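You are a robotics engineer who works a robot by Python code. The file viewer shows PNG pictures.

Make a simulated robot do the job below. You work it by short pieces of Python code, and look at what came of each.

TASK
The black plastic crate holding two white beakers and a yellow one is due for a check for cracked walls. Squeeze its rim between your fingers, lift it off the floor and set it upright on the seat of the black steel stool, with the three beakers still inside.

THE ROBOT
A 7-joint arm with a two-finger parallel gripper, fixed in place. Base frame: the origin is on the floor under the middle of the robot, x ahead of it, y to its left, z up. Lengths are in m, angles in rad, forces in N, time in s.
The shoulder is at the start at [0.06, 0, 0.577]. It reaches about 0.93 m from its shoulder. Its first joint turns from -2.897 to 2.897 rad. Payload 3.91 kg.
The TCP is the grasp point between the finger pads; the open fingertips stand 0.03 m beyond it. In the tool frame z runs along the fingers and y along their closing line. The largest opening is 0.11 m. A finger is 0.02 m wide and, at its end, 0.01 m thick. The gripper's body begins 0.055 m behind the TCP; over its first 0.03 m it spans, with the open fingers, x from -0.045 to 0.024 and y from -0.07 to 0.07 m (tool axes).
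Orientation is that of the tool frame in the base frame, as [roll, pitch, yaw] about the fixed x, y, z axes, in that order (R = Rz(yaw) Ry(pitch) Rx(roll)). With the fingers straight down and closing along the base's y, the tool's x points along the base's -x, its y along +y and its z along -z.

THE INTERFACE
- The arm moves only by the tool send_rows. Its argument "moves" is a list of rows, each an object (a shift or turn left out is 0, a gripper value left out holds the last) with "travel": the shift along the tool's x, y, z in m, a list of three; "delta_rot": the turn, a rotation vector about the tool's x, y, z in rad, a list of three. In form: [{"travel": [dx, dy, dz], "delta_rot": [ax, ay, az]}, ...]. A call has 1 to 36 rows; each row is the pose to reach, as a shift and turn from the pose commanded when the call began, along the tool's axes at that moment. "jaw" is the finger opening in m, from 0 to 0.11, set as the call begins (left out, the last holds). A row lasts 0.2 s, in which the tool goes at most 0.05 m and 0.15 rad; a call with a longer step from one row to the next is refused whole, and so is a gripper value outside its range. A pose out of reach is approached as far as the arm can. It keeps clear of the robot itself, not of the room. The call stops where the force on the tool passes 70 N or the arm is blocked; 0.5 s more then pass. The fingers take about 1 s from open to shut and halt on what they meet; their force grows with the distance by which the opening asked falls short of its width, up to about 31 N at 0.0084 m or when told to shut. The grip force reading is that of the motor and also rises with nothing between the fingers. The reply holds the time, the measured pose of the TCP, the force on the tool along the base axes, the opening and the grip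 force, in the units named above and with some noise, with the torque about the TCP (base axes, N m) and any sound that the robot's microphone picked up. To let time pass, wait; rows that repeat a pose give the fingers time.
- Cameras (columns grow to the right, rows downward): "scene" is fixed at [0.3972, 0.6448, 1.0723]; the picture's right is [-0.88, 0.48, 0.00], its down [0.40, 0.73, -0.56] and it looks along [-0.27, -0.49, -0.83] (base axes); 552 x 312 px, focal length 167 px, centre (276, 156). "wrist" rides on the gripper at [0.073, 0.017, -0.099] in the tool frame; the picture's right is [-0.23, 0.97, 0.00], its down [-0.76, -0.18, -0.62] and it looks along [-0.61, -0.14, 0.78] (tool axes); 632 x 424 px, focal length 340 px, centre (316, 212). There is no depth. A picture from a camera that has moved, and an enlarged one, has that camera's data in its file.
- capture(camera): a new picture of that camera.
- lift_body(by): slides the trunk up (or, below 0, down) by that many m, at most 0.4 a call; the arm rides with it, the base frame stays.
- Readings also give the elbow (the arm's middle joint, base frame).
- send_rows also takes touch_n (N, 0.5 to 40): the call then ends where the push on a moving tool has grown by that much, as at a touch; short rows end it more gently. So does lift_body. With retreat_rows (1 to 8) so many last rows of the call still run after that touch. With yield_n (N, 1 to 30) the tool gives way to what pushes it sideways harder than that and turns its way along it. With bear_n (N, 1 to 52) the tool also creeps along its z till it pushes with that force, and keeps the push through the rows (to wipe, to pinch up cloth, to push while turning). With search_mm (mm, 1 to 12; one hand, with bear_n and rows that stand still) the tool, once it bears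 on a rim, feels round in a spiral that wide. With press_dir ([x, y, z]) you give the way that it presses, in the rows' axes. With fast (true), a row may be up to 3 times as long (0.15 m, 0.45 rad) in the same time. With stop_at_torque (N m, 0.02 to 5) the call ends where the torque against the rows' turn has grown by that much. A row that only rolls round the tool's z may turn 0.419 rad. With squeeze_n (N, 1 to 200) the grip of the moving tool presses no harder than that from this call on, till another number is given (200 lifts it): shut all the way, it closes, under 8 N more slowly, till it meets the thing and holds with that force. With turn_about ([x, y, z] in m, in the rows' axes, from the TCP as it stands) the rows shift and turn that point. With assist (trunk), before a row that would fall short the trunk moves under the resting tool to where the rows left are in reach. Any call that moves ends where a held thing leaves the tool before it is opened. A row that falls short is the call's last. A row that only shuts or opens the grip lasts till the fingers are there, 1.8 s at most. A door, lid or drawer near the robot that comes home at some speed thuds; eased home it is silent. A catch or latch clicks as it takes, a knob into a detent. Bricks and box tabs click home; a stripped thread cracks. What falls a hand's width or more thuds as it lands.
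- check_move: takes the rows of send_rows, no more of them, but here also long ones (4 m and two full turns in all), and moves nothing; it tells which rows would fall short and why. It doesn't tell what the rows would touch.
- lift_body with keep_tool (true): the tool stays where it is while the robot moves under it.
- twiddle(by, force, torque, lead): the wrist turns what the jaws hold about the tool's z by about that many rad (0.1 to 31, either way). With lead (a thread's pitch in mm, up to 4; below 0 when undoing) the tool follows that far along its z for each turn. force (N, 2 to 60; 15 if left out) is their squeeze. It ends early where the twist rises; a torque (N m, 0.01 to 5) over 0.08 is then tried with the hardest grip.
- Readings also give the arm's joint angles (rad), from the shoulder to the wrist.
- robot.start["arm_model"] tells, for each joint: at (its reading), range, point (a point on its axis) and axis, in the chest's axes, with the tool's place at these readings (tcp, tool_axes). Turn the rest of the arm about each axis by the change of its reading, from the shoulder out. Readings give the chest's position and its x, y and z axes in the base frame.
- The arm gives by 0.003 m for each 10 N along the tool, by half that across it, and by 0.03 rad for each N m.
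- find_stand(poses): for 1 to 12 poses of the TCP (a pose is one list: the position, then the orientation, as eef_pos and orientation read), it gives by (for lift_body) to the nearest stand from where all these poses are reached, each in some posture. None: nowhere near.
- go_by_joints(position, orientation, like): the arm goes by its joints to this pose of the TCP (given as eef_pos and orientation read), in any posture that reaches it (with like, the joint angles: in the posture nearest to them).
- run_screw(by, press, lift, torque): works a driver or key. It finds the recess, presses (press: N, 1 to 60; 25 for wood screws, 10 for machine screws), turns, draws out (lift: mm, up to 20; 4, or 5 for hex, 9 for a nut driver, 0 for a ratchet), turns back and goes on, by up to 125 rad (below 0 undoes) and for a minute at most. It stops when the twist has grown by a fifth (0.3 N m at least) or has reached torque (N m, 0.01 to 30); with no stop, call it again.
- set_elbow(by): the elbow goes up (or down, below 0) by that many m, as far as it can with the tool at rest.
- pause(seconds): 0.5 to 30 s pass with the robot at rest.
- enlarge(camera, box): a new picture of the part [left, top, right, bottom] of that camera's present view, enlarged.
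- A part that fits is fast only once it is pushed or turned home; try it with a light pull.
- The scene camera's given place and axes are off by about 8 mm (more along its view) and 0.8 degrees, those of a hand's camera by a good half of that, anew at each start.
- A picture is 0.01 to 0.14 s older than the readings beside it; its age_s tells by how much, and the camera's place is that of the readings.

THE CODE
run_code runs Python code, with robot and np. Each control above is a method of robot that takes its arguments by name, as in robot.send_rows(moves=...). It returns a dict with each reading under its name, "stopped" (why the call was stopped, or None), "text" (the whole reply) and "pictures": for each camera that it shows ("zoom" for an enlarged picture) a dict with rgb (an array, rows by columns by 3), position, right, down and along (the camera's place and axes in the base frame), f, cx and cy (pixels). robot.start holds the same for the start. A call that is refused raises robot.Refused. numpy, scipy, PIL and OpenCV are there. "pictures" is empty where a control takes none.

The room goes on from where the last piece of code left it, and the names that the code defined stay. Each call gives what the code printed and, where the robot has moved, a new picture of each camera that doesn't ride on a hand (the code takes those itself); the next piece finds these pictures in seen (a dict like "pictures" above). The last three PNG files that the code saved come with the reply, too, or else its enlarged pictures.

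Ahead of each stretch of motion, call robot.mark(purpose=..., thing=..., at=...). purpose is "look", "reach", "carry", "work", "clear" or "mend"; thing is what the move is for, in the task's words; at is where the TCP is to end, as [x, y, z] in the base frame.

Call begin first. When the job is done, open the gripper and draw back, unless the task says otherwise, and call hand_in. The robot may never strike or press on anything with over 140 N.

Request:
begin()

```text
The code runs in /workdir/runs/start0.
clock: 0.0
eef_pos: [0.3895, 0.0833, 0.8607]
orientation: [-3.138, 0.0, 3.14]
wrist_force: [-0.5, 0.1, -0.1]
moment: [0.01, 0.01, 0.0]
grip_width: 0.11
grip_force: 0.0
joint angles: [-0.269, -0.075, -0.023, 1.424, -0.002, 1.791, 0.244]
elbow: [0.0711, 0.0018, 0.9557]
trunk travel left (down, up): [-0.132, 0.058]
chest position: [0.0004, 0.0003, 0.5766]
chest axes: [[1.0, 0.0004, -0.0008], [-0.0004, 1.0, -0.0014], [0.0008, 0.0014, 1.0]]
at 0 s; pictures: scene
```

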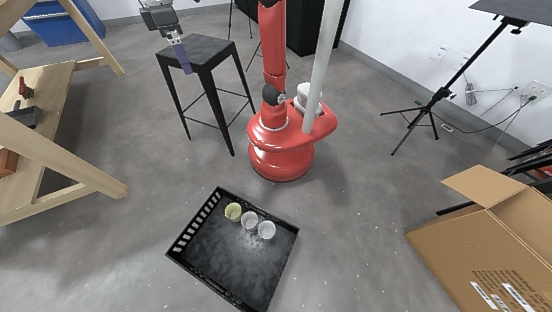

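```python
from PIL import Image
import json
print({k:v for k,v in robot.start.items() if k not in('pictures','text')})
s=robot.start['pictures']['scene']
print({k:v for k,v in s.items() if k!='rgb'})
w=robot.capture(camera='wrist')
w0=w['pictures']['wrist']
print({k:v for k,v in w0.items() if k!='rgb'})
Image.fromarray(w0['rgb']).save('w0.png')
z1=robot.enlarge(camera='scene',box=[150,170,320,312])['pictures']['zoom']
z2=robot.enlarge(camera='scene',box=[130,10,290,170])['pictures']['zoom']
Image.fromarray(z1['rgb']).save('z1.png');Image.fromarray(z2['rgb']).save('z2.png')
for z in(z1,z2): print(z['rgb'].shape,{k:v for k,v in z.items() if k!='rgb'})
```

```text
{'stopped': None, 'clock': 0.0, 'eef_pos': [0.3895, 0.0833, 0.8607], 'orientation': [-3.138, 0.0, 3.14], 'wrist_force': [-0.5, 0.1, -0.1], 'moment': [0.01, 0.01, 0.0], 'grip_width': 0.11, 'grip_force': 0.0, 'joint angles': [-0.269, -0.075, -0.023, 1.424, -0.002, 1.791, 0.244], 'elbow': [0.0711, 0.0018, 0.9557], 'trunk travel left (down, up)': [-0.132, 0.058], 'chest position': [0.0004, 0.0003, 0.5766], 'chest axes': [[1.0, 0.0004, -0.0008], [-0.0004, 1.0, -0.0014], [0.0008, 0.0014, 1.0]], 'arm_model': {'at': [-0.26826, -0.07435, -0.02304, 1.42436, -0.0014, 1.79158, 0.2447], 'range': [[-2.86234, 2.86234], [-1.46608, 2.05949], [-2.56563, 2.56563], [0.03491, 2.56563], [-2.86234, 2.86234], [-2.00713, 2.00713], [-3.00197, 3.00197]], 'point': [[0.0597, -0.0006, -0.1672], [0.0595, -0.0008, 0.0003], [0.0514, -0.0032, 0.1123], [0.0691, 0.0005, 0.3765], [0.1657, 0.0245, 0.4379], [0.3881, 0.0801, 0.4897], [0.3882, 0.0802, 0.4197]], 'axis': [[0.0008, 0.0014, -1.0], [-0.2651, 0.9642, 0.0011], [-0.0725, -0.0211, 0.9971], [-0.2429, 0.97, 0.0028], [0.9464, 0.2363, 0.2202], [-0.2426, 0.9701, 0.0014], [0.0009, 0.0017, -1.0]], 'slides':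 [False, False, False, False, False, False, False], 'tcp': [0.3883, 0.0804, 0.2847], 'tool_axes': [[-1.0, -0.0004, -0.0009], [-0.0004, 1.0, 0.0017], [0.0009, 0.0017, -1.0]]}}
{'position': array([0.3972, 0.6448, 1.0723]), 'right': array([-0.8779,  0.4788,  0.    ]), 'down': array([ 0.3956,  0.7252, -0.5635]), 'along': array([-0.2698, -0.4947, -0.8261]), 'f': 167.3, 'cx': 276.0, 'cy': 156.0, 'age_s': 0.044}
{'position': array([0.3167, 0.0989, 0.9592]), 'right': array([ 0.2271,  0.9738, -0.0025]), 'down': array([ 0.7625, -0.1762,  0.6225]), 'along': array([ 0.6058, -0.1433, -0.7826]), 'f': 339.9, 'cx': 316.0, 'cy': 212.0, 'age_s': 0.022}
(312, 552, 3) {'position': array([0.3972, 0.6448, 1.0723]), 'right': array([-0.8779,  0.4788,  0.    ]), 'down': array([ 0.3956,  0.7252, -0.5635]), 'along': array([-0.2698, -0.4947, -0.8261]), 'f': 367.6, 'cx': 366.1, 'cy': -30.8, 'age_s': 0.044}
(312, 552, 3) {'position': array([0.3972, 0.6448, 1.0723]), 'right': array([-0.8779,  0.4788,  0.    ]), 'down': array([ 0.3956,  0.7252, -0.5635]), 'along': array([-0.2698, -0.4947, -0.8261]), 'f': 326.2, 'cx': 404.7, 'cy': 284.7, 'age_s': 0.044}
at 0 s; pictures: w0.png, z1.png, z2.png
```

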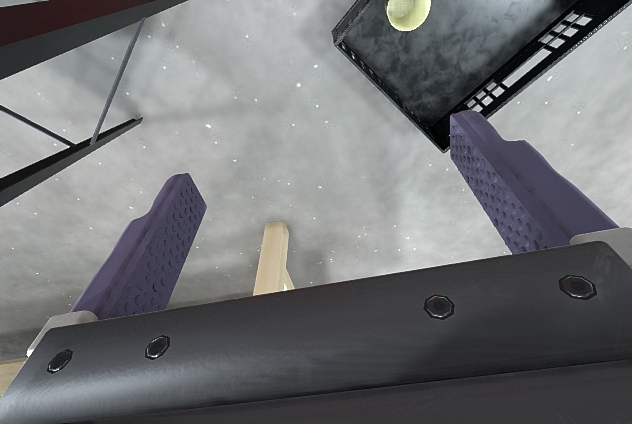

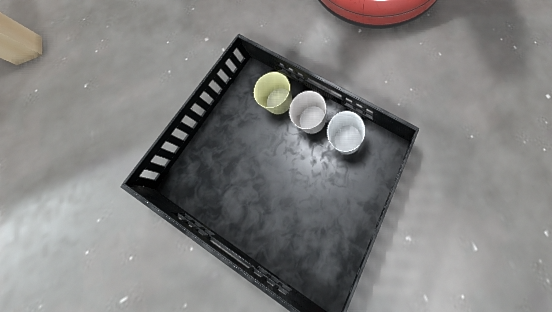

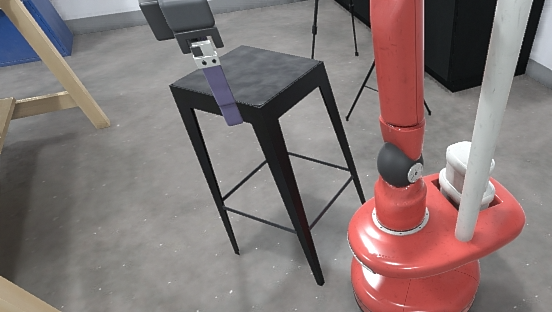

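```python
import cv2
def ray(c,u,v):
    d=c['along']+c['right']*(u-c['cx'])/c['f']+c['down']*(v-c['cy'])/c['f']
    return np.array(c['position']),d/np.linalg.norm(d)
def atz(c,u,v,z):
    p,d=ray(c,u,v); return p+d*(z-p[2])/d[2]
def proj(c,P):
    q=np.array(P)-c['position']; z=q@c['along']
    return np.array([c['cx']+c['f']*(q@c['right'])/z,c['cy']+c['f']*(q@c['down'])/z])
def tri(obs):
    A=np.zeros((3,3));b=np.zeros(3)
    for c,u,v in obs:
        p,d=ray(c,u,v);M=np.eye(3)-np.outer(d,d);A+=M;b+=M@p
    X=np.linalg.solve(A,b)
    return X,[np.round(proj(c,X)-[u,v],1) for c,u,v in obs]
def up(c,k):
    d=dict(c); d['rgb']=cv2.resize(c['rgb'],None,fx=k,fy=k,interpolation=cv2.INTER_CUBIC)
    d['f']=c['f']*k; d['cx']=c['cx']*k; d['cy']=c['cy']*k; return d
def zoom(cam,box,name,k=2,gamma=1.0):
    z=up(robot.enlarge(camera=cam,box=box)['pictures']['zoom'],k)
    im=(255*(z['rgb']/255.)**gamma).astype(np.uint8)
    Image.fromarray(im).save(name); return z
za=zoom('scene',[155,178,305,312],'za.png',3,0.6)
zb=zoom('scene',[145,25,255,87],'zb.png',2,0.6)
zc=zoom('wrist',[320,0,632,170],'zc.png',2,0.6)
for z in(za,zb,zc): print(z['rgb'].shape,z['f'],z['cx'],z['cy'])
```

```text
(936, 1656, 3) 1168.5 1149.3000000000002 -153.60000000000002
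(624, 1104, 3) 1679.0 1314.8 1315.6
(848, 1264, 3) 1377.0 -16.2 858.8
at 0 s; pictures: za.png, zb.png, zc.png
```

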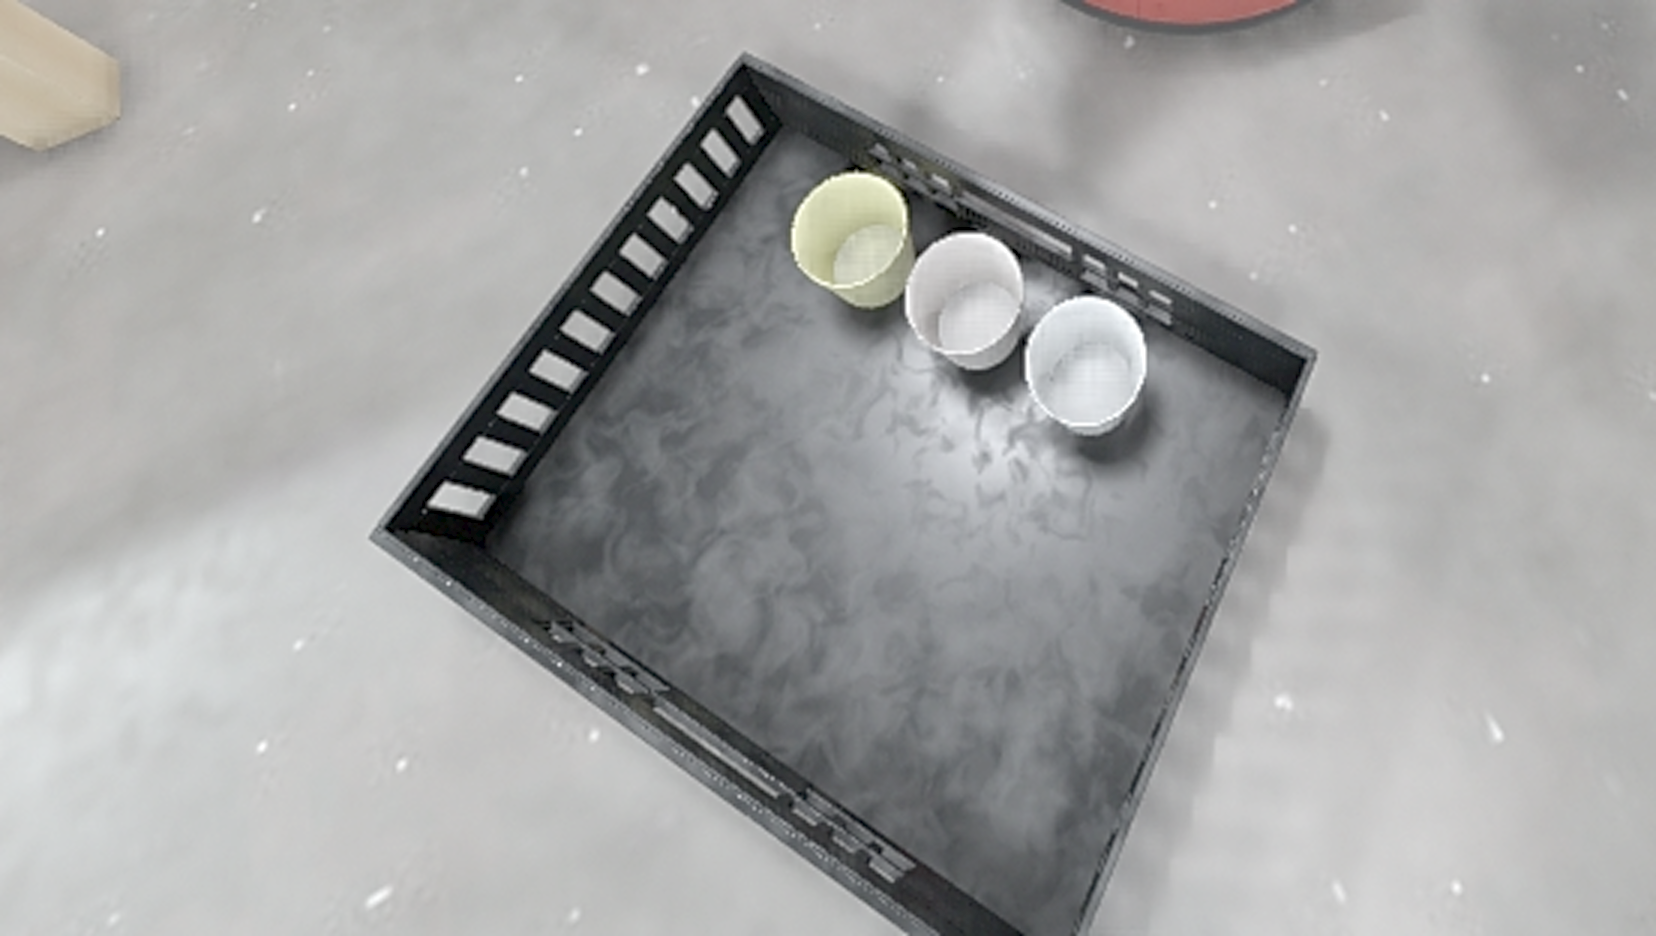

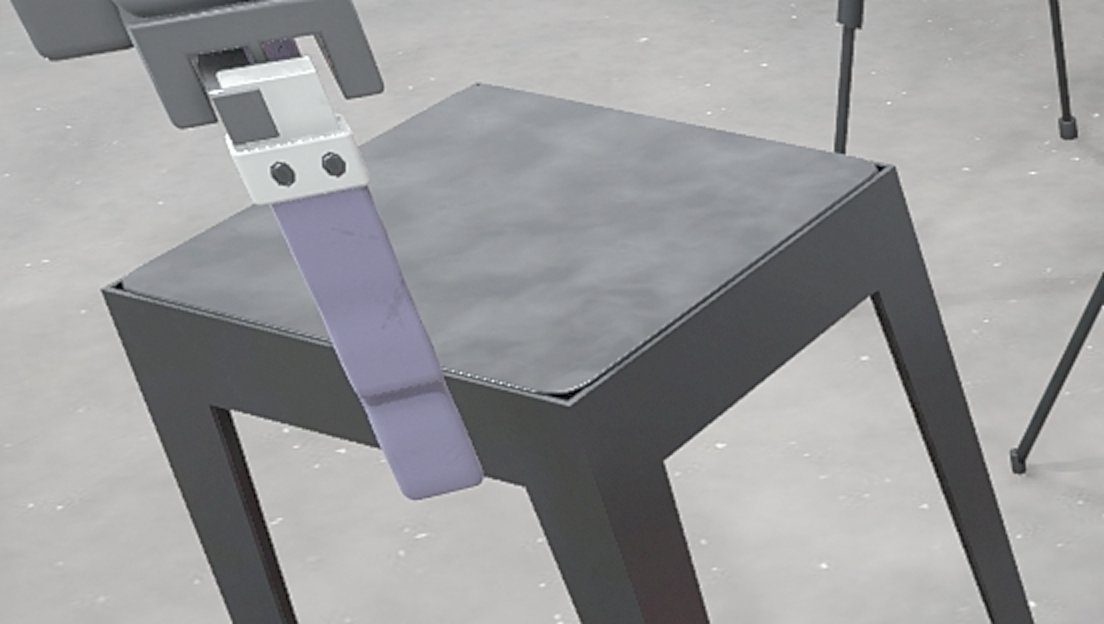

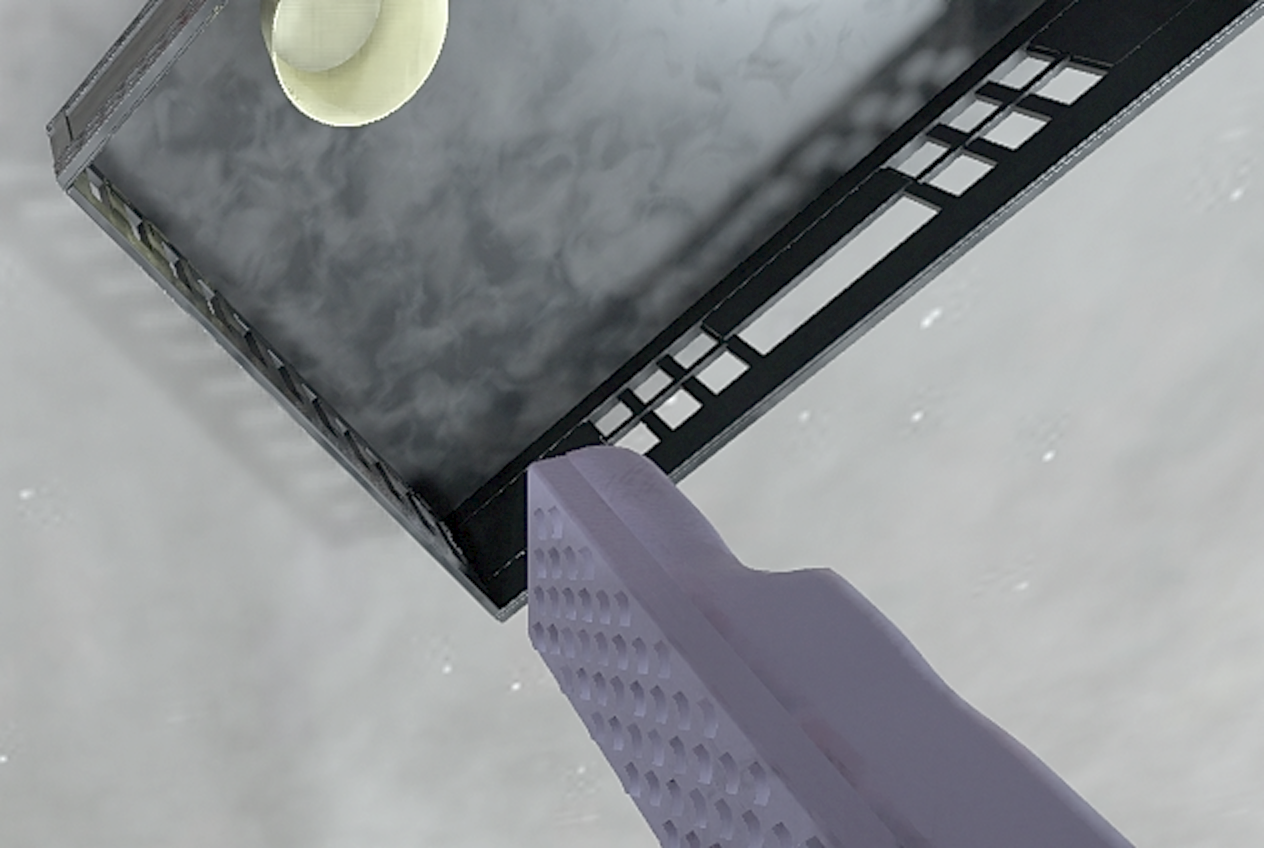

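```python
np.set_printoptions(precision=4,suppress=True)
A,e=tri([(za,745,53),(zc,58,187)]);print(A,e)
B,e=tri([(za,369,537),(zc,501,622)]);print(B,e)
print('Abot', atz(zc,46,130,0))
print('inner floor A',tri([(za,782,123),(zc,92,155)]))
print('inner floor B',tri([(za,484,546),(zc,447,515)]))
for h in (0.08,0.1,0.12,0.14):
    a,b,c=atz(za,745,53,h),atz(za,369,537,h),atz(za,1317,354,h)
    print(h,a,b,c,np.linalg.norm(a-b),np.linalg.norm(a-c),(a-b)@(a-c))
for p in [(782,123),(484,546),(1287,394)]: print(atz(za,*p,0.005))
print('stool feet')
for p in [(238,254),(322,285)]: print(atz(z2,*p,0))
print(atz(w0,141,121,0))
for h in (0.5,0.55,0.6,0.65,0.7,0.75):
    P=[atz(zb,*p,h) for p in [(102,290),(570,404),(895,167),(478,83)]]
    print(h,np.array(P).round(3).tolist(),[round(np.linalg.norm(P[i]-P[i-1]),3) for i in range(4)])
zd=zoom('scene',[140,25,270,165],'zd.png',3,0.7)
ze=zoom('wrist',[0,0,316,212],'ze.png',2,0.6)
```

```text
[0.5058 0.0954 0.1174] [array([-1.8,  0.3]), array([-0.1, -2.9])]
[0.8399 0.3332 0.1328] [array([ 5.3, -0.9]), array([-0.5,  4.6])]
Abot [0.5    0.0937 0.    ]
inner floor A (array([0.5126, 0.12  , 0.0121]), [array([-5.8,  1.1]), array([ 0.1, -9.5])])
inner floor B (array([ 0.8295,  0.335 , -0.0132]), [array([ 4.4, -0.9]), array([-0.4,  4.3])])
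0.08 [0.5086 0.0744 0.08  ] [0.8683 0.3145 0.08  ] [0.1897 0.542  0.08  ] 0.43246385266285625 0.5659777498727372 -0.002418635568009324
0.1 [0.5063 0.0859 0.1   ] [0.8588 0.3212 0.1   ] [0.1939 0.5441 0.1   ] 0.4237474593813314 0.5545703579575353 -0.0023221219518749724
0.12 [0.5041 0.0974 0.12  ] [0.8493 0.3278 0.12  ] [0.1981 0.5461 0.12  ] 0.4150310660998066 0.5431629660423336 -0.002227573389515013
0.14 [0.5018 0.1089 0.14  ] [0.8398 0.3345 0.14  ] [0.2022 0.5482 0.14  ] 0.40631467281828165 0.5317555741271318 -0.002134989880929635
[0.5082 0.1181 0.005 ]
[0.8255 0.3392 0.005 ]
[0.2133 0.5484 0.005 ]
stool feet
[ 0.5936 -0.4754  0.    ]
[ 0.3364 -0.1535  0.    ]
[ 0.6048 -0.5057  0.    ]
0.5 [[0.543, -0.88, 0.5], [0.293, -0.566, 0.5], [-0.02, -0.798, 0.5], [0.227, -1.112, 0.5]] [np.float64(0.392), np.float64(0.401), np.float64(0.388), np.float64(0.399)]
0.55 [[0.53, -0.746, 0.55], [0.302, -0.461, 0.55], [0.017, -0.672, 0.55], [0.242, -0.958, 0.55]] [np.float64(0.358), np.float64(0.366), np.float64(0.355), np.float64(0.364)]
0.6 [[0.517, -0.613, 0.6], [0.311, -0.355, 0.6], [0.053, -0.546, 0.6], [0.257, -0.805, 0.6]] [np.float64(0.324), np.float64(0.331), np.float64(0.321), np.float64(0.329)]
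0.65 [[0.505, -0.48, 0.65], [0.32, -0.249, 0.65], [0.09, -0.42, 0.65], [0.272, -0.651, 0.65]] [np.float64(0.289), np.float64(0.296), np.float64(0.287), np.float64(0.295)]
0.7 [[0.492, -0.347, 0.7], [0.329, -0.143, 0.7], [0.126, -0.294, 0.7], [0.286, -0.498, 0.7]] [np.float64(0.255), np.float64(0.261), np.float64(0.253), np.float64(0.26)]
0.75 [[0.479, -0.214, 0.75], [0.338, -0.037, 0.75], [0.162, -0.168, 0.75], [0.301, -0.344, 0.75]] [np.float64(0.221), np.float64(0.226), np.float64(0.219), np.float64(0.225)]
at 0 s; pictures: zd.png, ze.png
```

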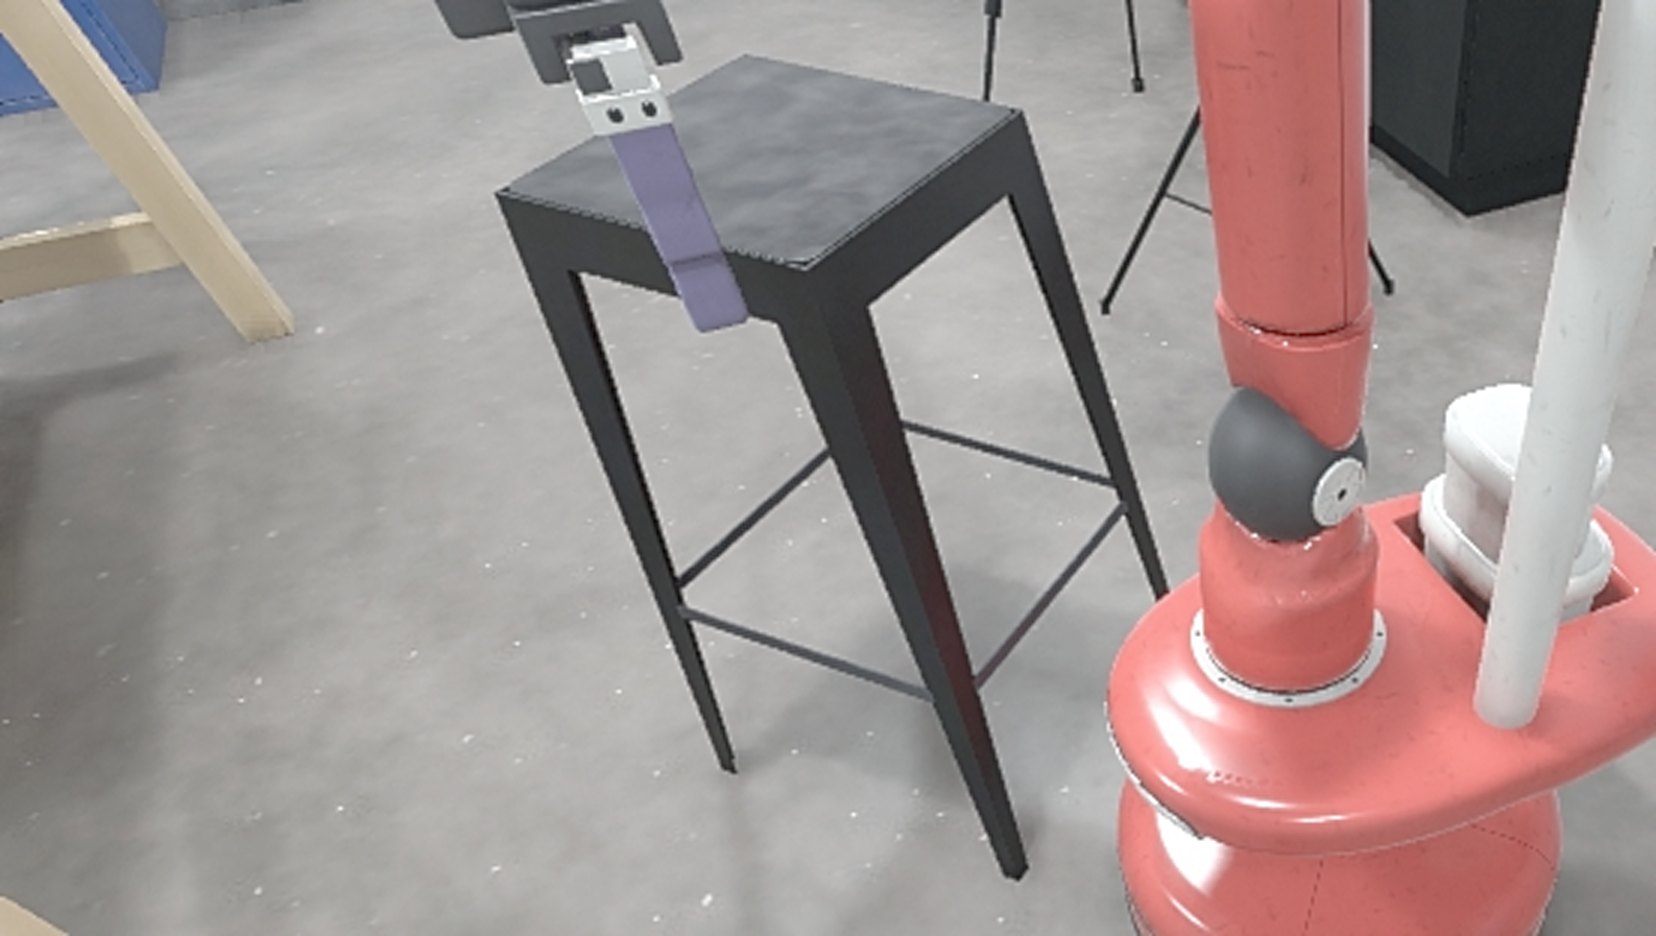

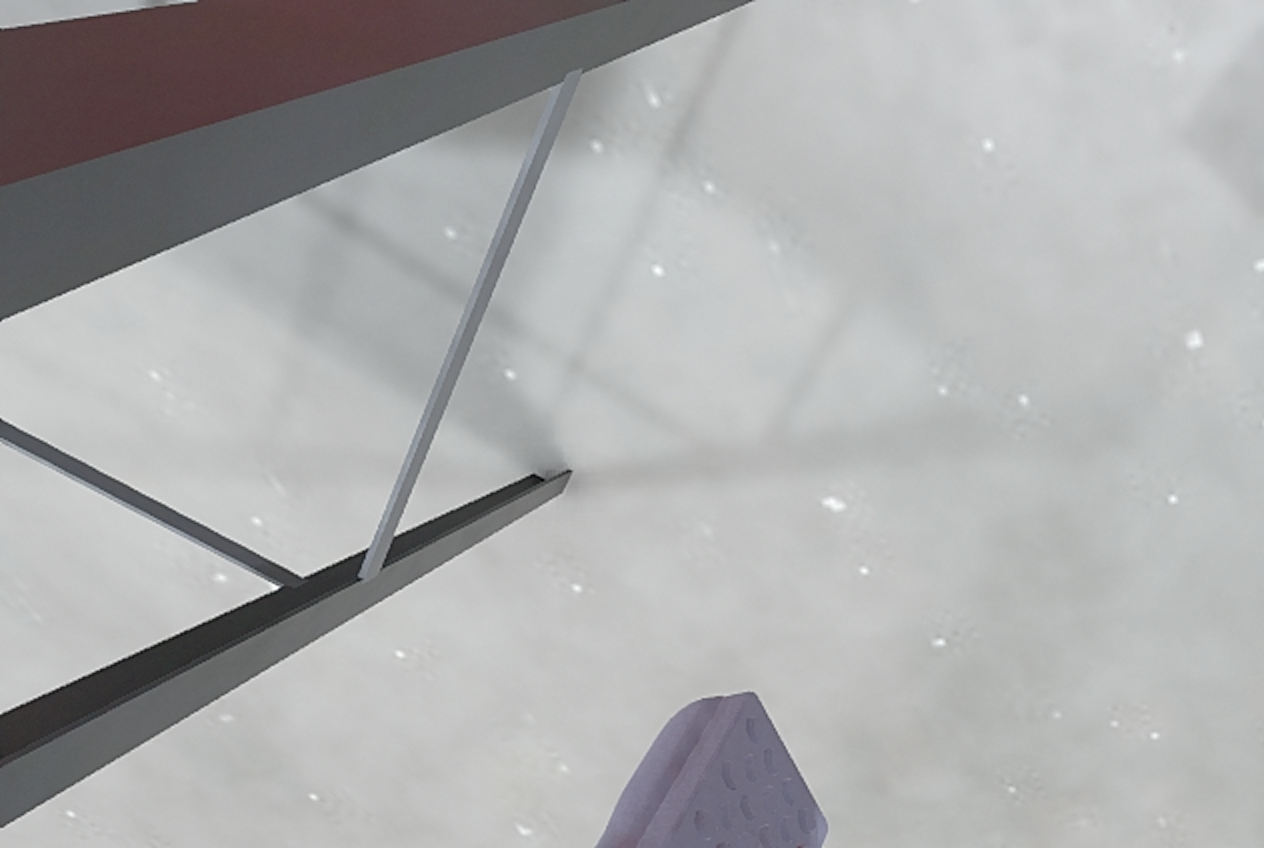

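```python
from scipy.spatial.transform import Rotation as Rot, Slerp
for n,(t,b) in dict(y=((850,230),(873,265)),m=((965,293),(978,325)),r=((1086,361),(1090,389))).items():
    print(n,atz(za,*b,0.008),[atz(za,*t,h) for h in (0.09,0.11,0.13)])
print('dia',np.linalg.norm(atz(za,1026,361,0.11)-atz(za,1146,361,0.11)))
print('table foot',atz(za,119,112,0),atz(w0,277,222,0))
print('stool feet',atz(zd,722,770,0),atz(zd,1018,881,0),atz(ze,565,490,0))
print('tripod',atz(zd,1105,312,0))
def Rtool(nang):
    y=np.array([np.cos(nang),np.sin(nang),0]);z=np.array([0,0,-1.]);x=np.cross(y,z)
    return Rot.from_matrix(np.c_[x,y,z])
cmd_p=np.array(robot.start['eef_pos']);cmd_R=Rot.from_euler('xyz',robot.start['orientation'])
def rows(poses):
    return [{'travel':cmd_R.inv().apply(np.array(p)-cmd_p).tolist(),'delta_rot':(cmd_R.inv()*R).as_rotvec().tolist()} for p,R in poses]
Rg=Rtool(np.radians(34.2));Rp=Rtool(np.radians(-51.7))
print(robot.check_move(moves=rows([([0.351,0.322,0.25],Rg),([0.351,0.322,0.078],Rg),([0.33,0.26,0.80],Rg),([0.4,-0.02,0.80],Rtool(-0.15)),([0.176,-0.293,0.80],Rp),([0.176,-0.293,0.72],Rp),([0.176,-0.293,0.90],Rp)]))['text'])
print(robot.find_stand(poses=[[0.351,0.322,0.078]+Rg.as_euler('xyz').tolist(),[0.176,-0.293,0.72]+Rp.as_euler('xyz').tolist(),[0.176,-0.293,0.90]+Rp.as_euler('xyz').tolist()])['text'])
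```

```text
y [0.4795 0.2844 0.008 ] [array([0.4797, 0.2763, 0.09  ]), array([0.478 , 0.2838, 0.11  ]), array([0.4764, 0.2913, 0.13  ])]
m [0.4183 0.3751 0.008 ] [array([0.4159, 0.3684, 0.09  ]), array([0.4156, 0.374 , 0.11  ]), array([0.4152, 0.3797, 0.13  ])]
r [0.3565 0.4665 0.008 ] [array([0.3533, 0.4608, 0.09  ]), array([0.3542, 0.4645, 0.11  ]), array([0.3551, 0.4683, 0.13  ])]
dia 0.09199065616473492
table foot [ 1.0649 -0.2003  0.    ] [ 1.0727 -0.2278  0.    ]
stool feet [ 0.6033 -0.4816  0.    ] [ 0.3396 -0.1485  0.    ] [ 0.6092 -0.5075  0.    ]
tripod [-0.2241 -1.2241  0.    ]
every row is in reach
by: 0.0
at 0 s; pictures: scene
```

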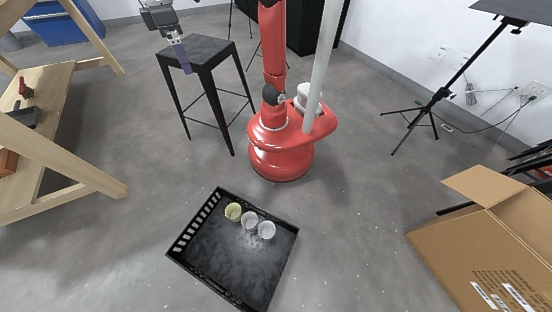

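```python
zf=zoom('wrist',[420,90,632,270],'zf.png',2,0.8)
zg=zoom('wrist',[10,160,260,370],'zg.png',2,0.8)
def atplane(c,u,v,P0,n):
    p,d=ray(c,u,v);return p+d*((np.array(P0)-p)@n)/(d@n)
n=np.array([0.827,0.562,0]);t=np.array([-0.562,0.827,0])
Bw=atz(zc,501,622,0.122);print(Bw,atz(zc,58,187,0.122), atz(zc,1264,12,0.122))
for nm,p in dict(slot_top=(850,283),slot_bot=(815,263),slotend1=(764,355),slotend2=(941,210),floor=(775,243),rimin=(880,298),rimout=(888,308)).items():
    X=atplane(zc,*p,Bw-0.008*n,n);print(nm,X,X@t)
# finger side view from the scene camera
for nm,p in dict(tipL=(407,499),tipR=(484,484),stepL=(365,400),stepR=(444,385),topL=(272,205),topR=(368,186),holdL=(229,148),holdR=(350,125)).items():
    print(nm,atplane(zb,*p,[0,0.0833+0.068,0],np.array([0,1,0])))
```

```text
[0.8431 0.3365 0.122 ] [0.5063 0.0952 0.122 ] [0.5662 0.7229 0.122 ]
slot_top [0.6816 0.5599 0.0724] 0.07994934881393961
slot_bot [0.6819 0.5595 0.0275] 0.0794253028228436
slotend1 [0.7143 0.5117 0.0759] 0.021754237233923415
slotend2 [0.6498 0.6068 0.0716] 0.13663283856114675
floor [ 0.6831  0.5577 -0.0255] 0.07734699287299243
rimin [0.6809 0.561  0.1063] 0.08131480349304203
rimout [0.6821 0.5591 0.12  ] 0.07903539699318646
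tipL [0.4028 0.1513 0.826 ]
tipR [0.383  0.1513 0.8248]
stepL [0.4019 0.1513 0.8518]
stepR [0.3827 0.1513 0.8509]
topL [0.4025 0.1513 0.8964]
topR [0.3811 0.1513 0.8962]
holdL [0.4058 0.1513 0.9085]
holdR [0.3796 0.1513 0.9084]
at 0 s; pictures: zf.png, zg.png
```

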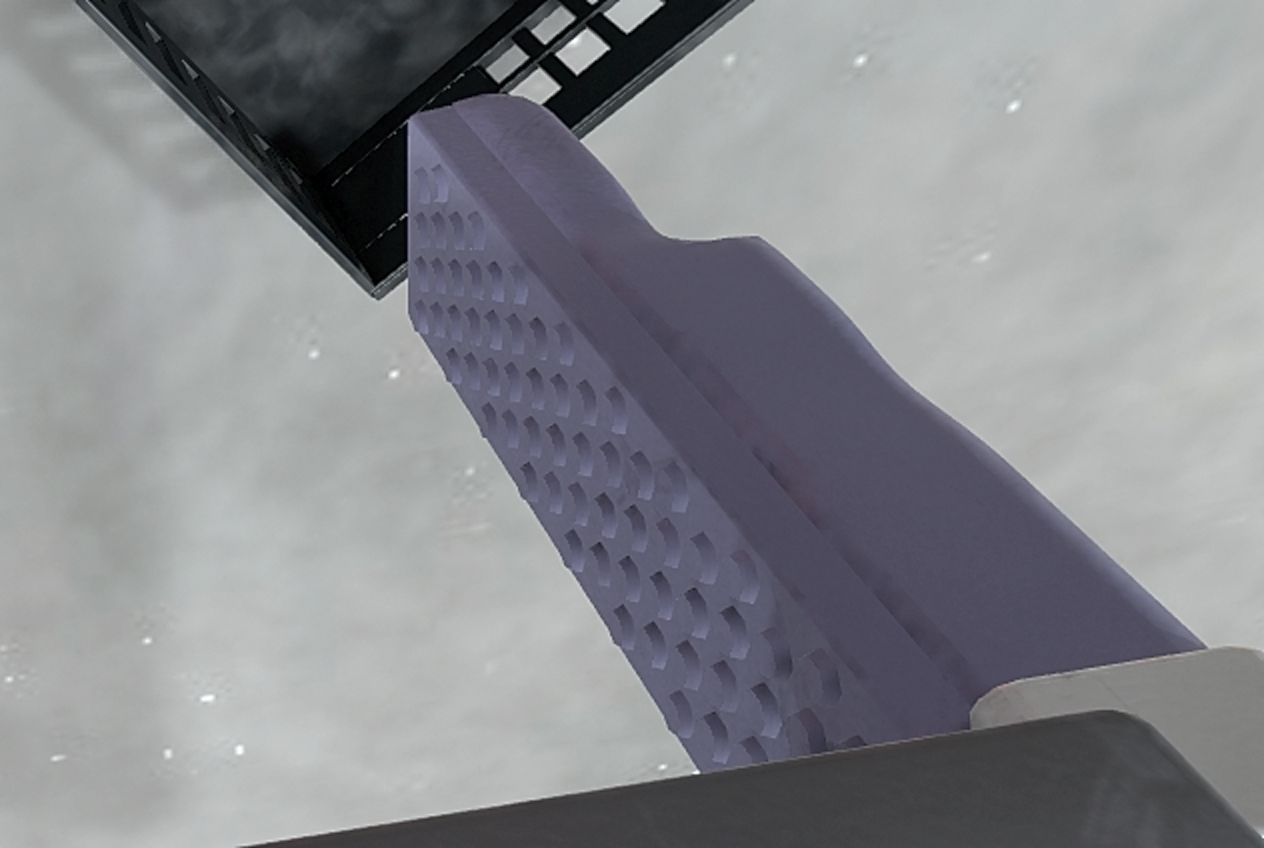

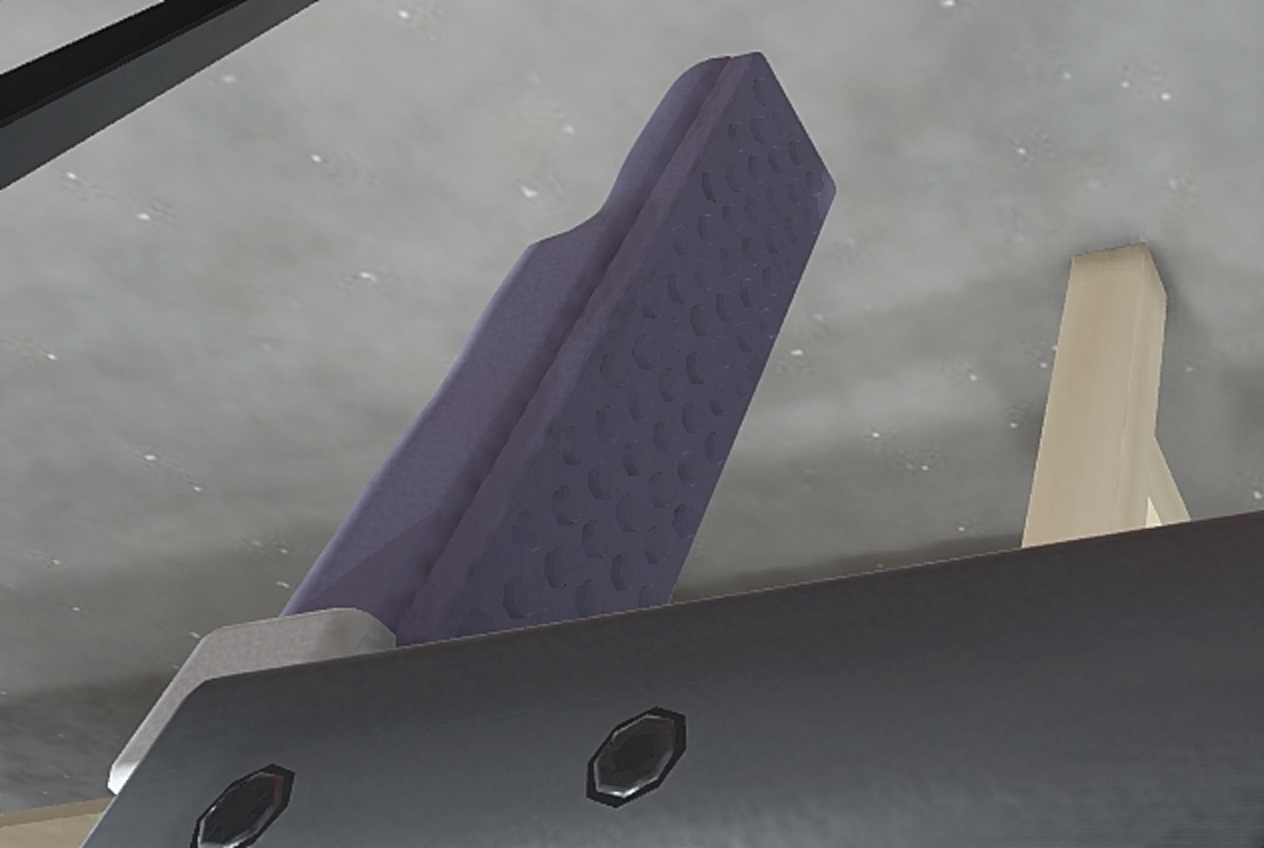

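```python
tcp=np.array(robot.start['eef_pos'])
for c,pts in((zf,[(409,117),(530,105),(660,235),(760,237),(910,388),(1205,648),(880,735),(972,705),(1250,650)]),(zg,[(762,52),(690,70),(530,245),(282,615),(205,635),(395,635),(455,635)])):
    for p in pts:
        X=atplane(c,*p,tcp-[0.01,0,0],np.array([1,0,0]));print(p,cmd_R.inv().apply(X-tcp))
zh=zoom('scene',[210,183,302,245],'zh.png',3,0.55)
```

```text
(409, 117) [0.0101 0.0541 0.0277]
(530, 105) [0.0101 0.0628 0.0253]
(660, 235) [0.0101 0.0632 0.0023]
(760, 237) [ 0.0101  0.0685 -0.0004]
(910, 388) [ 0.0101  0.0681 -0.0193]
(1205, 648) [ 0.0101  0.0689 -0.0424]
(880, 735) [ 0.0101  0.0537 -0.0446]
(972, 705) [ 0.0101  0.0582 -0.0437]
(1250, 650) [ 0.0101  0.0704 -0.043 ]
(762, 52) [ 0.0099 -0.0551  0.0255]
(690, 70) [ 0.0099 -0.0632  0.0248]
(530, 245) [ 0.0099 -0.0692 -0.0025]
(282, 615) [ 0.0099 -0.0694 -0.042 ]
(205, 635) [ 0.0099 -0.0751 -0.0427]
(395, 635) [ 0.0099 -0.0588 -0.0452]
(455, 635) [ 0.0099 -0.054  -0.046 ]
at 0 s; pictures: zh.png
```

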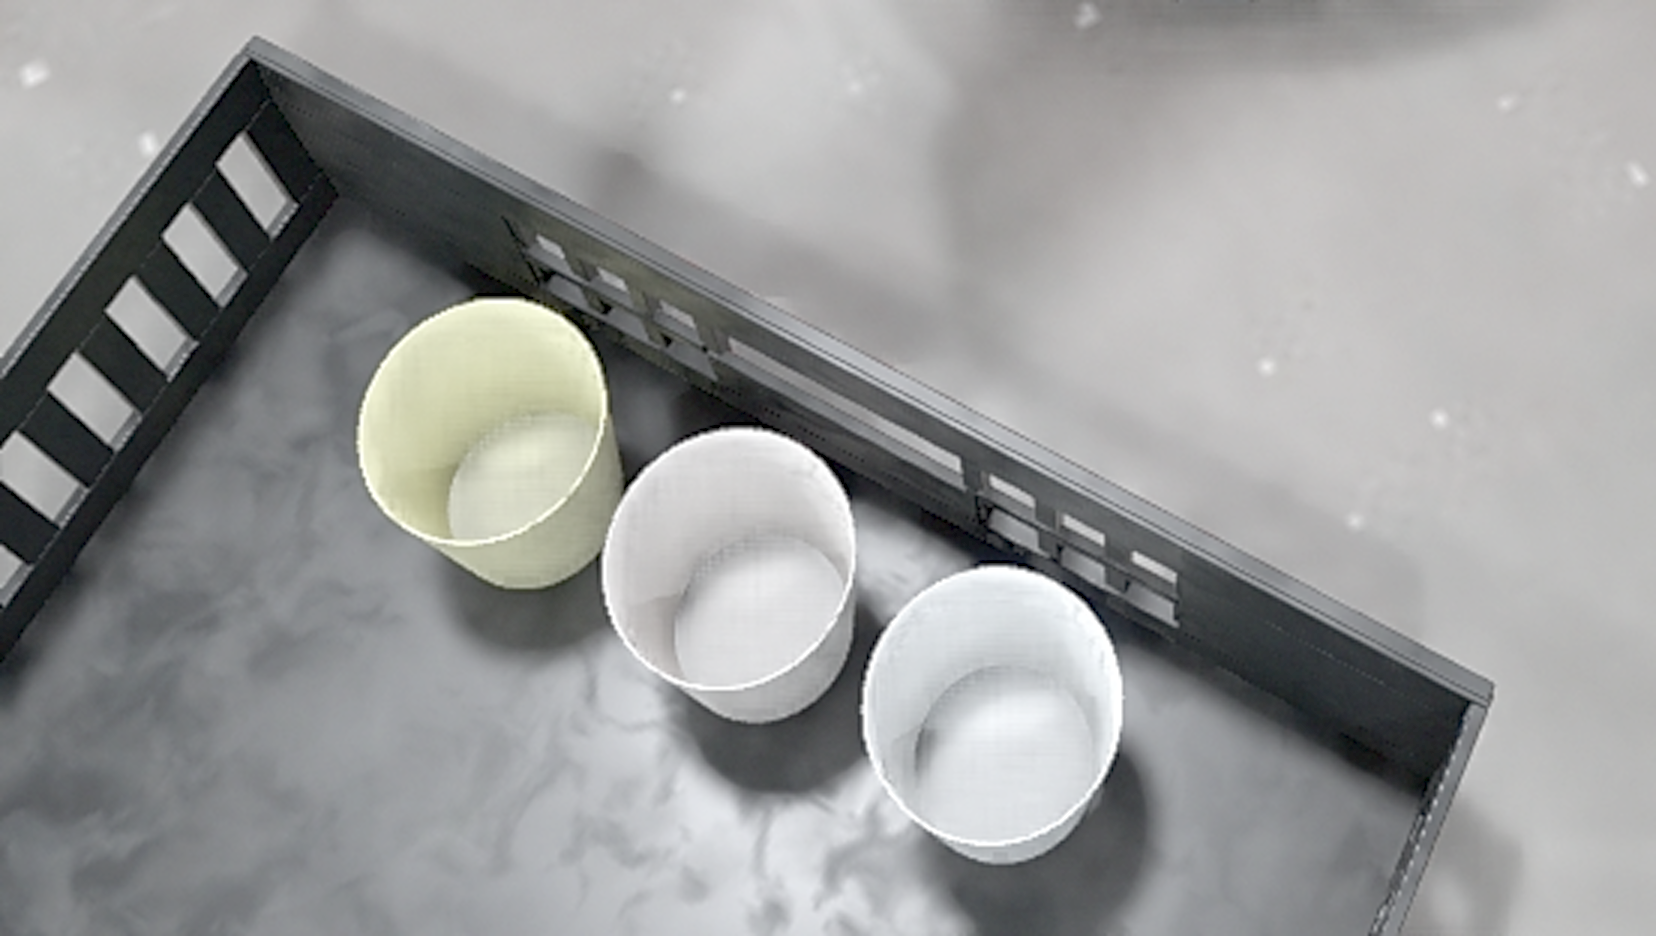

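```python
def ease(N,a=0.25):
    u=np.linspace(0,1,2001);v=np.minimum(1,np.minimum(u/a,(1-u)/a));v=np.sin(v*np.pi/2)
    s=np.cumsum(v);s=(s-s[0])/(s[-1]-s[0]);return np.interp(np.arange(1,N+1)/N,u,s)
def bez(P,s):
    P=[np.array(p,float) for p in P]
    def f(u):
        Q=P
        while len(Q)>1: Q=[Q[i]*(1-u)+Q[i+1]*u for i in range(len(Q)-1)]
        return Q[0]
    U=np.linspace(0,1,400);X=np.array([f(u) for u in U]);L=np.r_[0,np.cumsum(np.linalg.norm(np.diff(X,axis=0),axis=1))]
    return [f(u) for u in np.interp(np.array(s)*L[-1],L,U)]
def path(P,R,N,a=0.25):
    s=ease(N,a);sl=Slerp([0,1],Rot.concatenate([cmd_R,R]))
    return list(zip(bez([cmd_p]+P,s),[sl(min(1,x)) for x in s]))
def send(poses,**kw):
    global cmd_p,cmd_R,last
    last=robot.send_rows(moves=rows(poses),**kw)
    if last['stopped'] is None: cmd_p,cmd_R=np.array(poses[-1][0]),poses[-1][1]
    else: cmd_p,cmd_R=np.array(last['eef_pos']),Rot.from_euler('xyz',last['orientation'])
    print(last['text']);return last
def wrist(name,k=2,gamma=0.7):
    c=up(robot.capture(camera='wrist')['pictures']['wrist'],k)
    Image.fromarray((255*(c['rgb']/255.)**gamma).astype(np.uint8)).save(name);return c
Rg=Rtool(np.radians(35.3))
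goal=[0.352,0.322,0.22]
pp=path([[0.355,0.31,0.55],goal],Rg,21,0.2)
print(max(np.linalg.norm(pp[i][0]-pp[i-1][0]) for i in range(1,len(pp))))
ck=robot.check_move(moves=rows(pp))['text'];print(ck)
if 'every row' in ck:
    robot.mark(purpose='reach',thing='rim of the black plastic crate',at=goal)
    send(pp,jaw=0.026)
    w1=wrist('w1.png')
```

```text
0.03874277142759367
every row is in reach
clock: 5.3
eef_pos: [0.3517, 0.3218, 0.2193]
orientation: [-3.14, -0.002, 2.192]
wrist_force: [-0.3, -0.7, -0.1]
moment: [0.01, 0.03, 0.02]
grip_width: 0.026
grip_force: 0.0
joint angles: [-0.817, 0.965, 0.017, 1.983, -0.058, 0.19, 1.834]
elbow: [0.2856, 0.2431, 0.7597]
joints allow a turn about the tool's z of: [2.269, -5.934]
trunk travel left (down, up): [-0.132, 0.058]
chest position: [0.0008, 0.0015, 0.578]
chest axes: [[1.0, 0.0, -0.0018], [0.0, 1.0, -0.0034], [0.0018, 0.0034, 1.0]]
at 5 s; pictures: scene, w1.png
```

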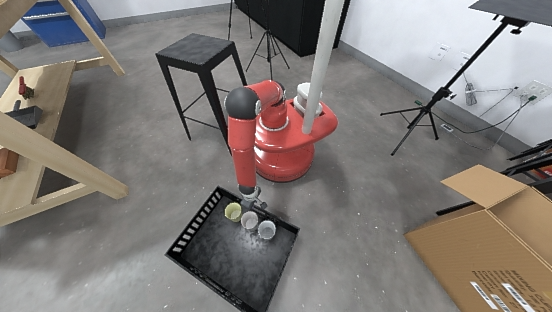

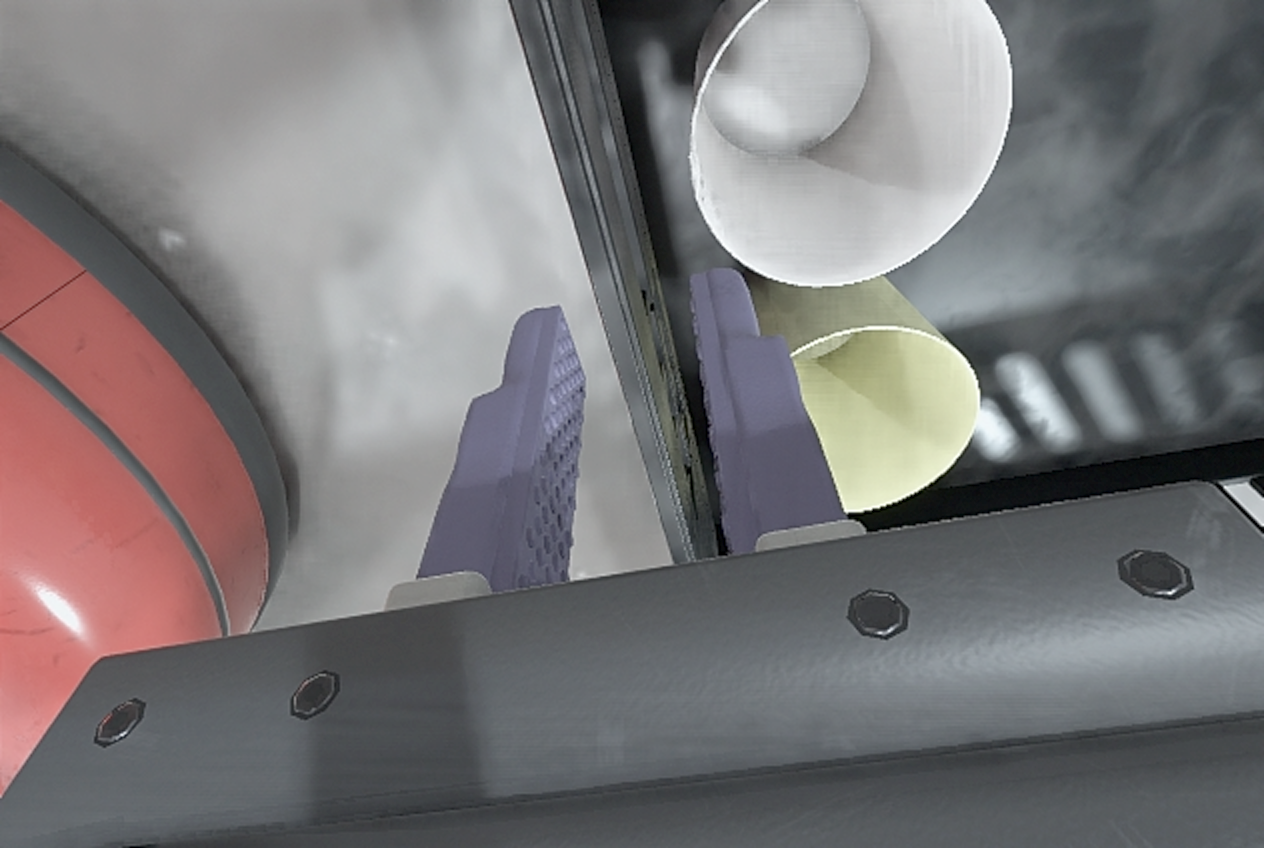

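```python
zi=zoom('wrist',[220,0,420,290],'zi.png',2,0.55)
zj=zoom('scene',[148,24,244,78],'zj.png',2,0.7)
tcp=np.array(last['eef_pos']);Rm=Rot.from_euler('xyz',last['orientation'])
T=lambda X:Rm.inv().apply(X-tcp)
for p in [(509,0),(552,0),(673,563),(695,560)]:
    X=atz(w1,*p,0.122);print(p,X,T(X))
for p in [(598,0),(718,552)]:
    X=atz(w1,*p,0.008);print('floor',p,X,T(X))
def circ(c,pts,h):
    X=np.array([atz(c,*p,h)[:2] for p in pts]);s=np.linalg.lstsq(np.c_[2*X,np.ones(len(X))],(X**2).sum(1),rcond=None)[0]
    return s[:2],np.sqrt(s[2]+s[:2]@s[:2])
mw=[(691,160),(820,287),(1012,90),(988,0),(770,0),(950,226),(720,245)]
ms=[(603,570),(740,428),(856,545),(720,689),(640,472),(820,645)]
yw=[(880,326),(979,400),(850,511),(792,355),(940,480)]
ys=[(358,440),(500,297),(608,400),(465,545),(400,340),(565,500)]
for h in(0.09,0.1,0.11,0.12): print(h,circ(w1,mw,h),circ(zh,ms,h),circ(w1,yw,h),circ(zh,ys,h),T(np.r_[circ(w1,mw,h)[0],h]))
print(circ(w1,[(703,100),(790,155),(870,55),(858,5),(840,125),(735,143)],0.012))
```

```text
(509, 0) [0.3026 0.3579 0.122 ] [ 0.0577 -0.0188  0.0974]
(552, 0) [0.3124 0.3619 0.122 ] [ 0.0553 -0.0085  0.0974]
(673, 563) [0.4281 0.1806 0.122 ] [-0.1594 -0.0199  0.097 ]
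(695, 560) [0.4361 0.1862 0.122 ] [-0.1596 -0.0101  0.097 ]
floor (598, 0) [0.3231 0.3524 0.008 ] [ 0.0411 -0.0051  0.2114]
floor (718, 552) [0.513  0.0813 0.008 ] [-0.2899 -0.0085  0.2107]
0.09 (array([0.4113, 0.3557]), np.float64(0.050540357036059726)) (array([0.4161, 0.3673]), np.float64(0.04723470012259306)) (array([0.4826, 0.2568]), np.float64(0.05103051342917002)) (array([0.4791, 0.2749]), np.float64(0.04737924967451462)) [-0.0074  0.0684  0.1292]
0.1 (array([0.4074, 0.3572]), np.float64(0.048328525218290654)) (array([0.4159, 0.3701]), np.float64(0.046753841931382)) (array([0.4756, 0.2626]), np.float64(0.04879723056575466)) (array([0.4783, 0.2786]), np.float64(0.04689691994149434)) [-0.0039  0.0661  0.1192]
0.11 (array([0.4035, 0.3587]), np.float64(0.04611669340051717)) (array([0.4157, 0.3729]), np.float64(0.046272983740173246)) (array([0.4686, 0.2685]), np.float64(0.04656394770233189)) (array([0.4774, 0.2824]), np.float64(0.046414590208474035)) [-0.0004  0.0638  0.1092]
0.12 (array([0.3996, 0.3602]), np.float64(0.043904861582749984)) (array([0.4155, 0.3758]), np.float64(0.045792125548958375)) (array([0.4616, 0.2743]), np.float64(0.044330664838909344)) (array([0.4766, 0.2862]), np.float64(0.04593226047545792)) [0.0031 0.0615 0.0992]
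(array([0.4019, 0.359 ]), np.float64(0.03403181328619746))
at 5 s; pictures: zi.png, zj.png
```

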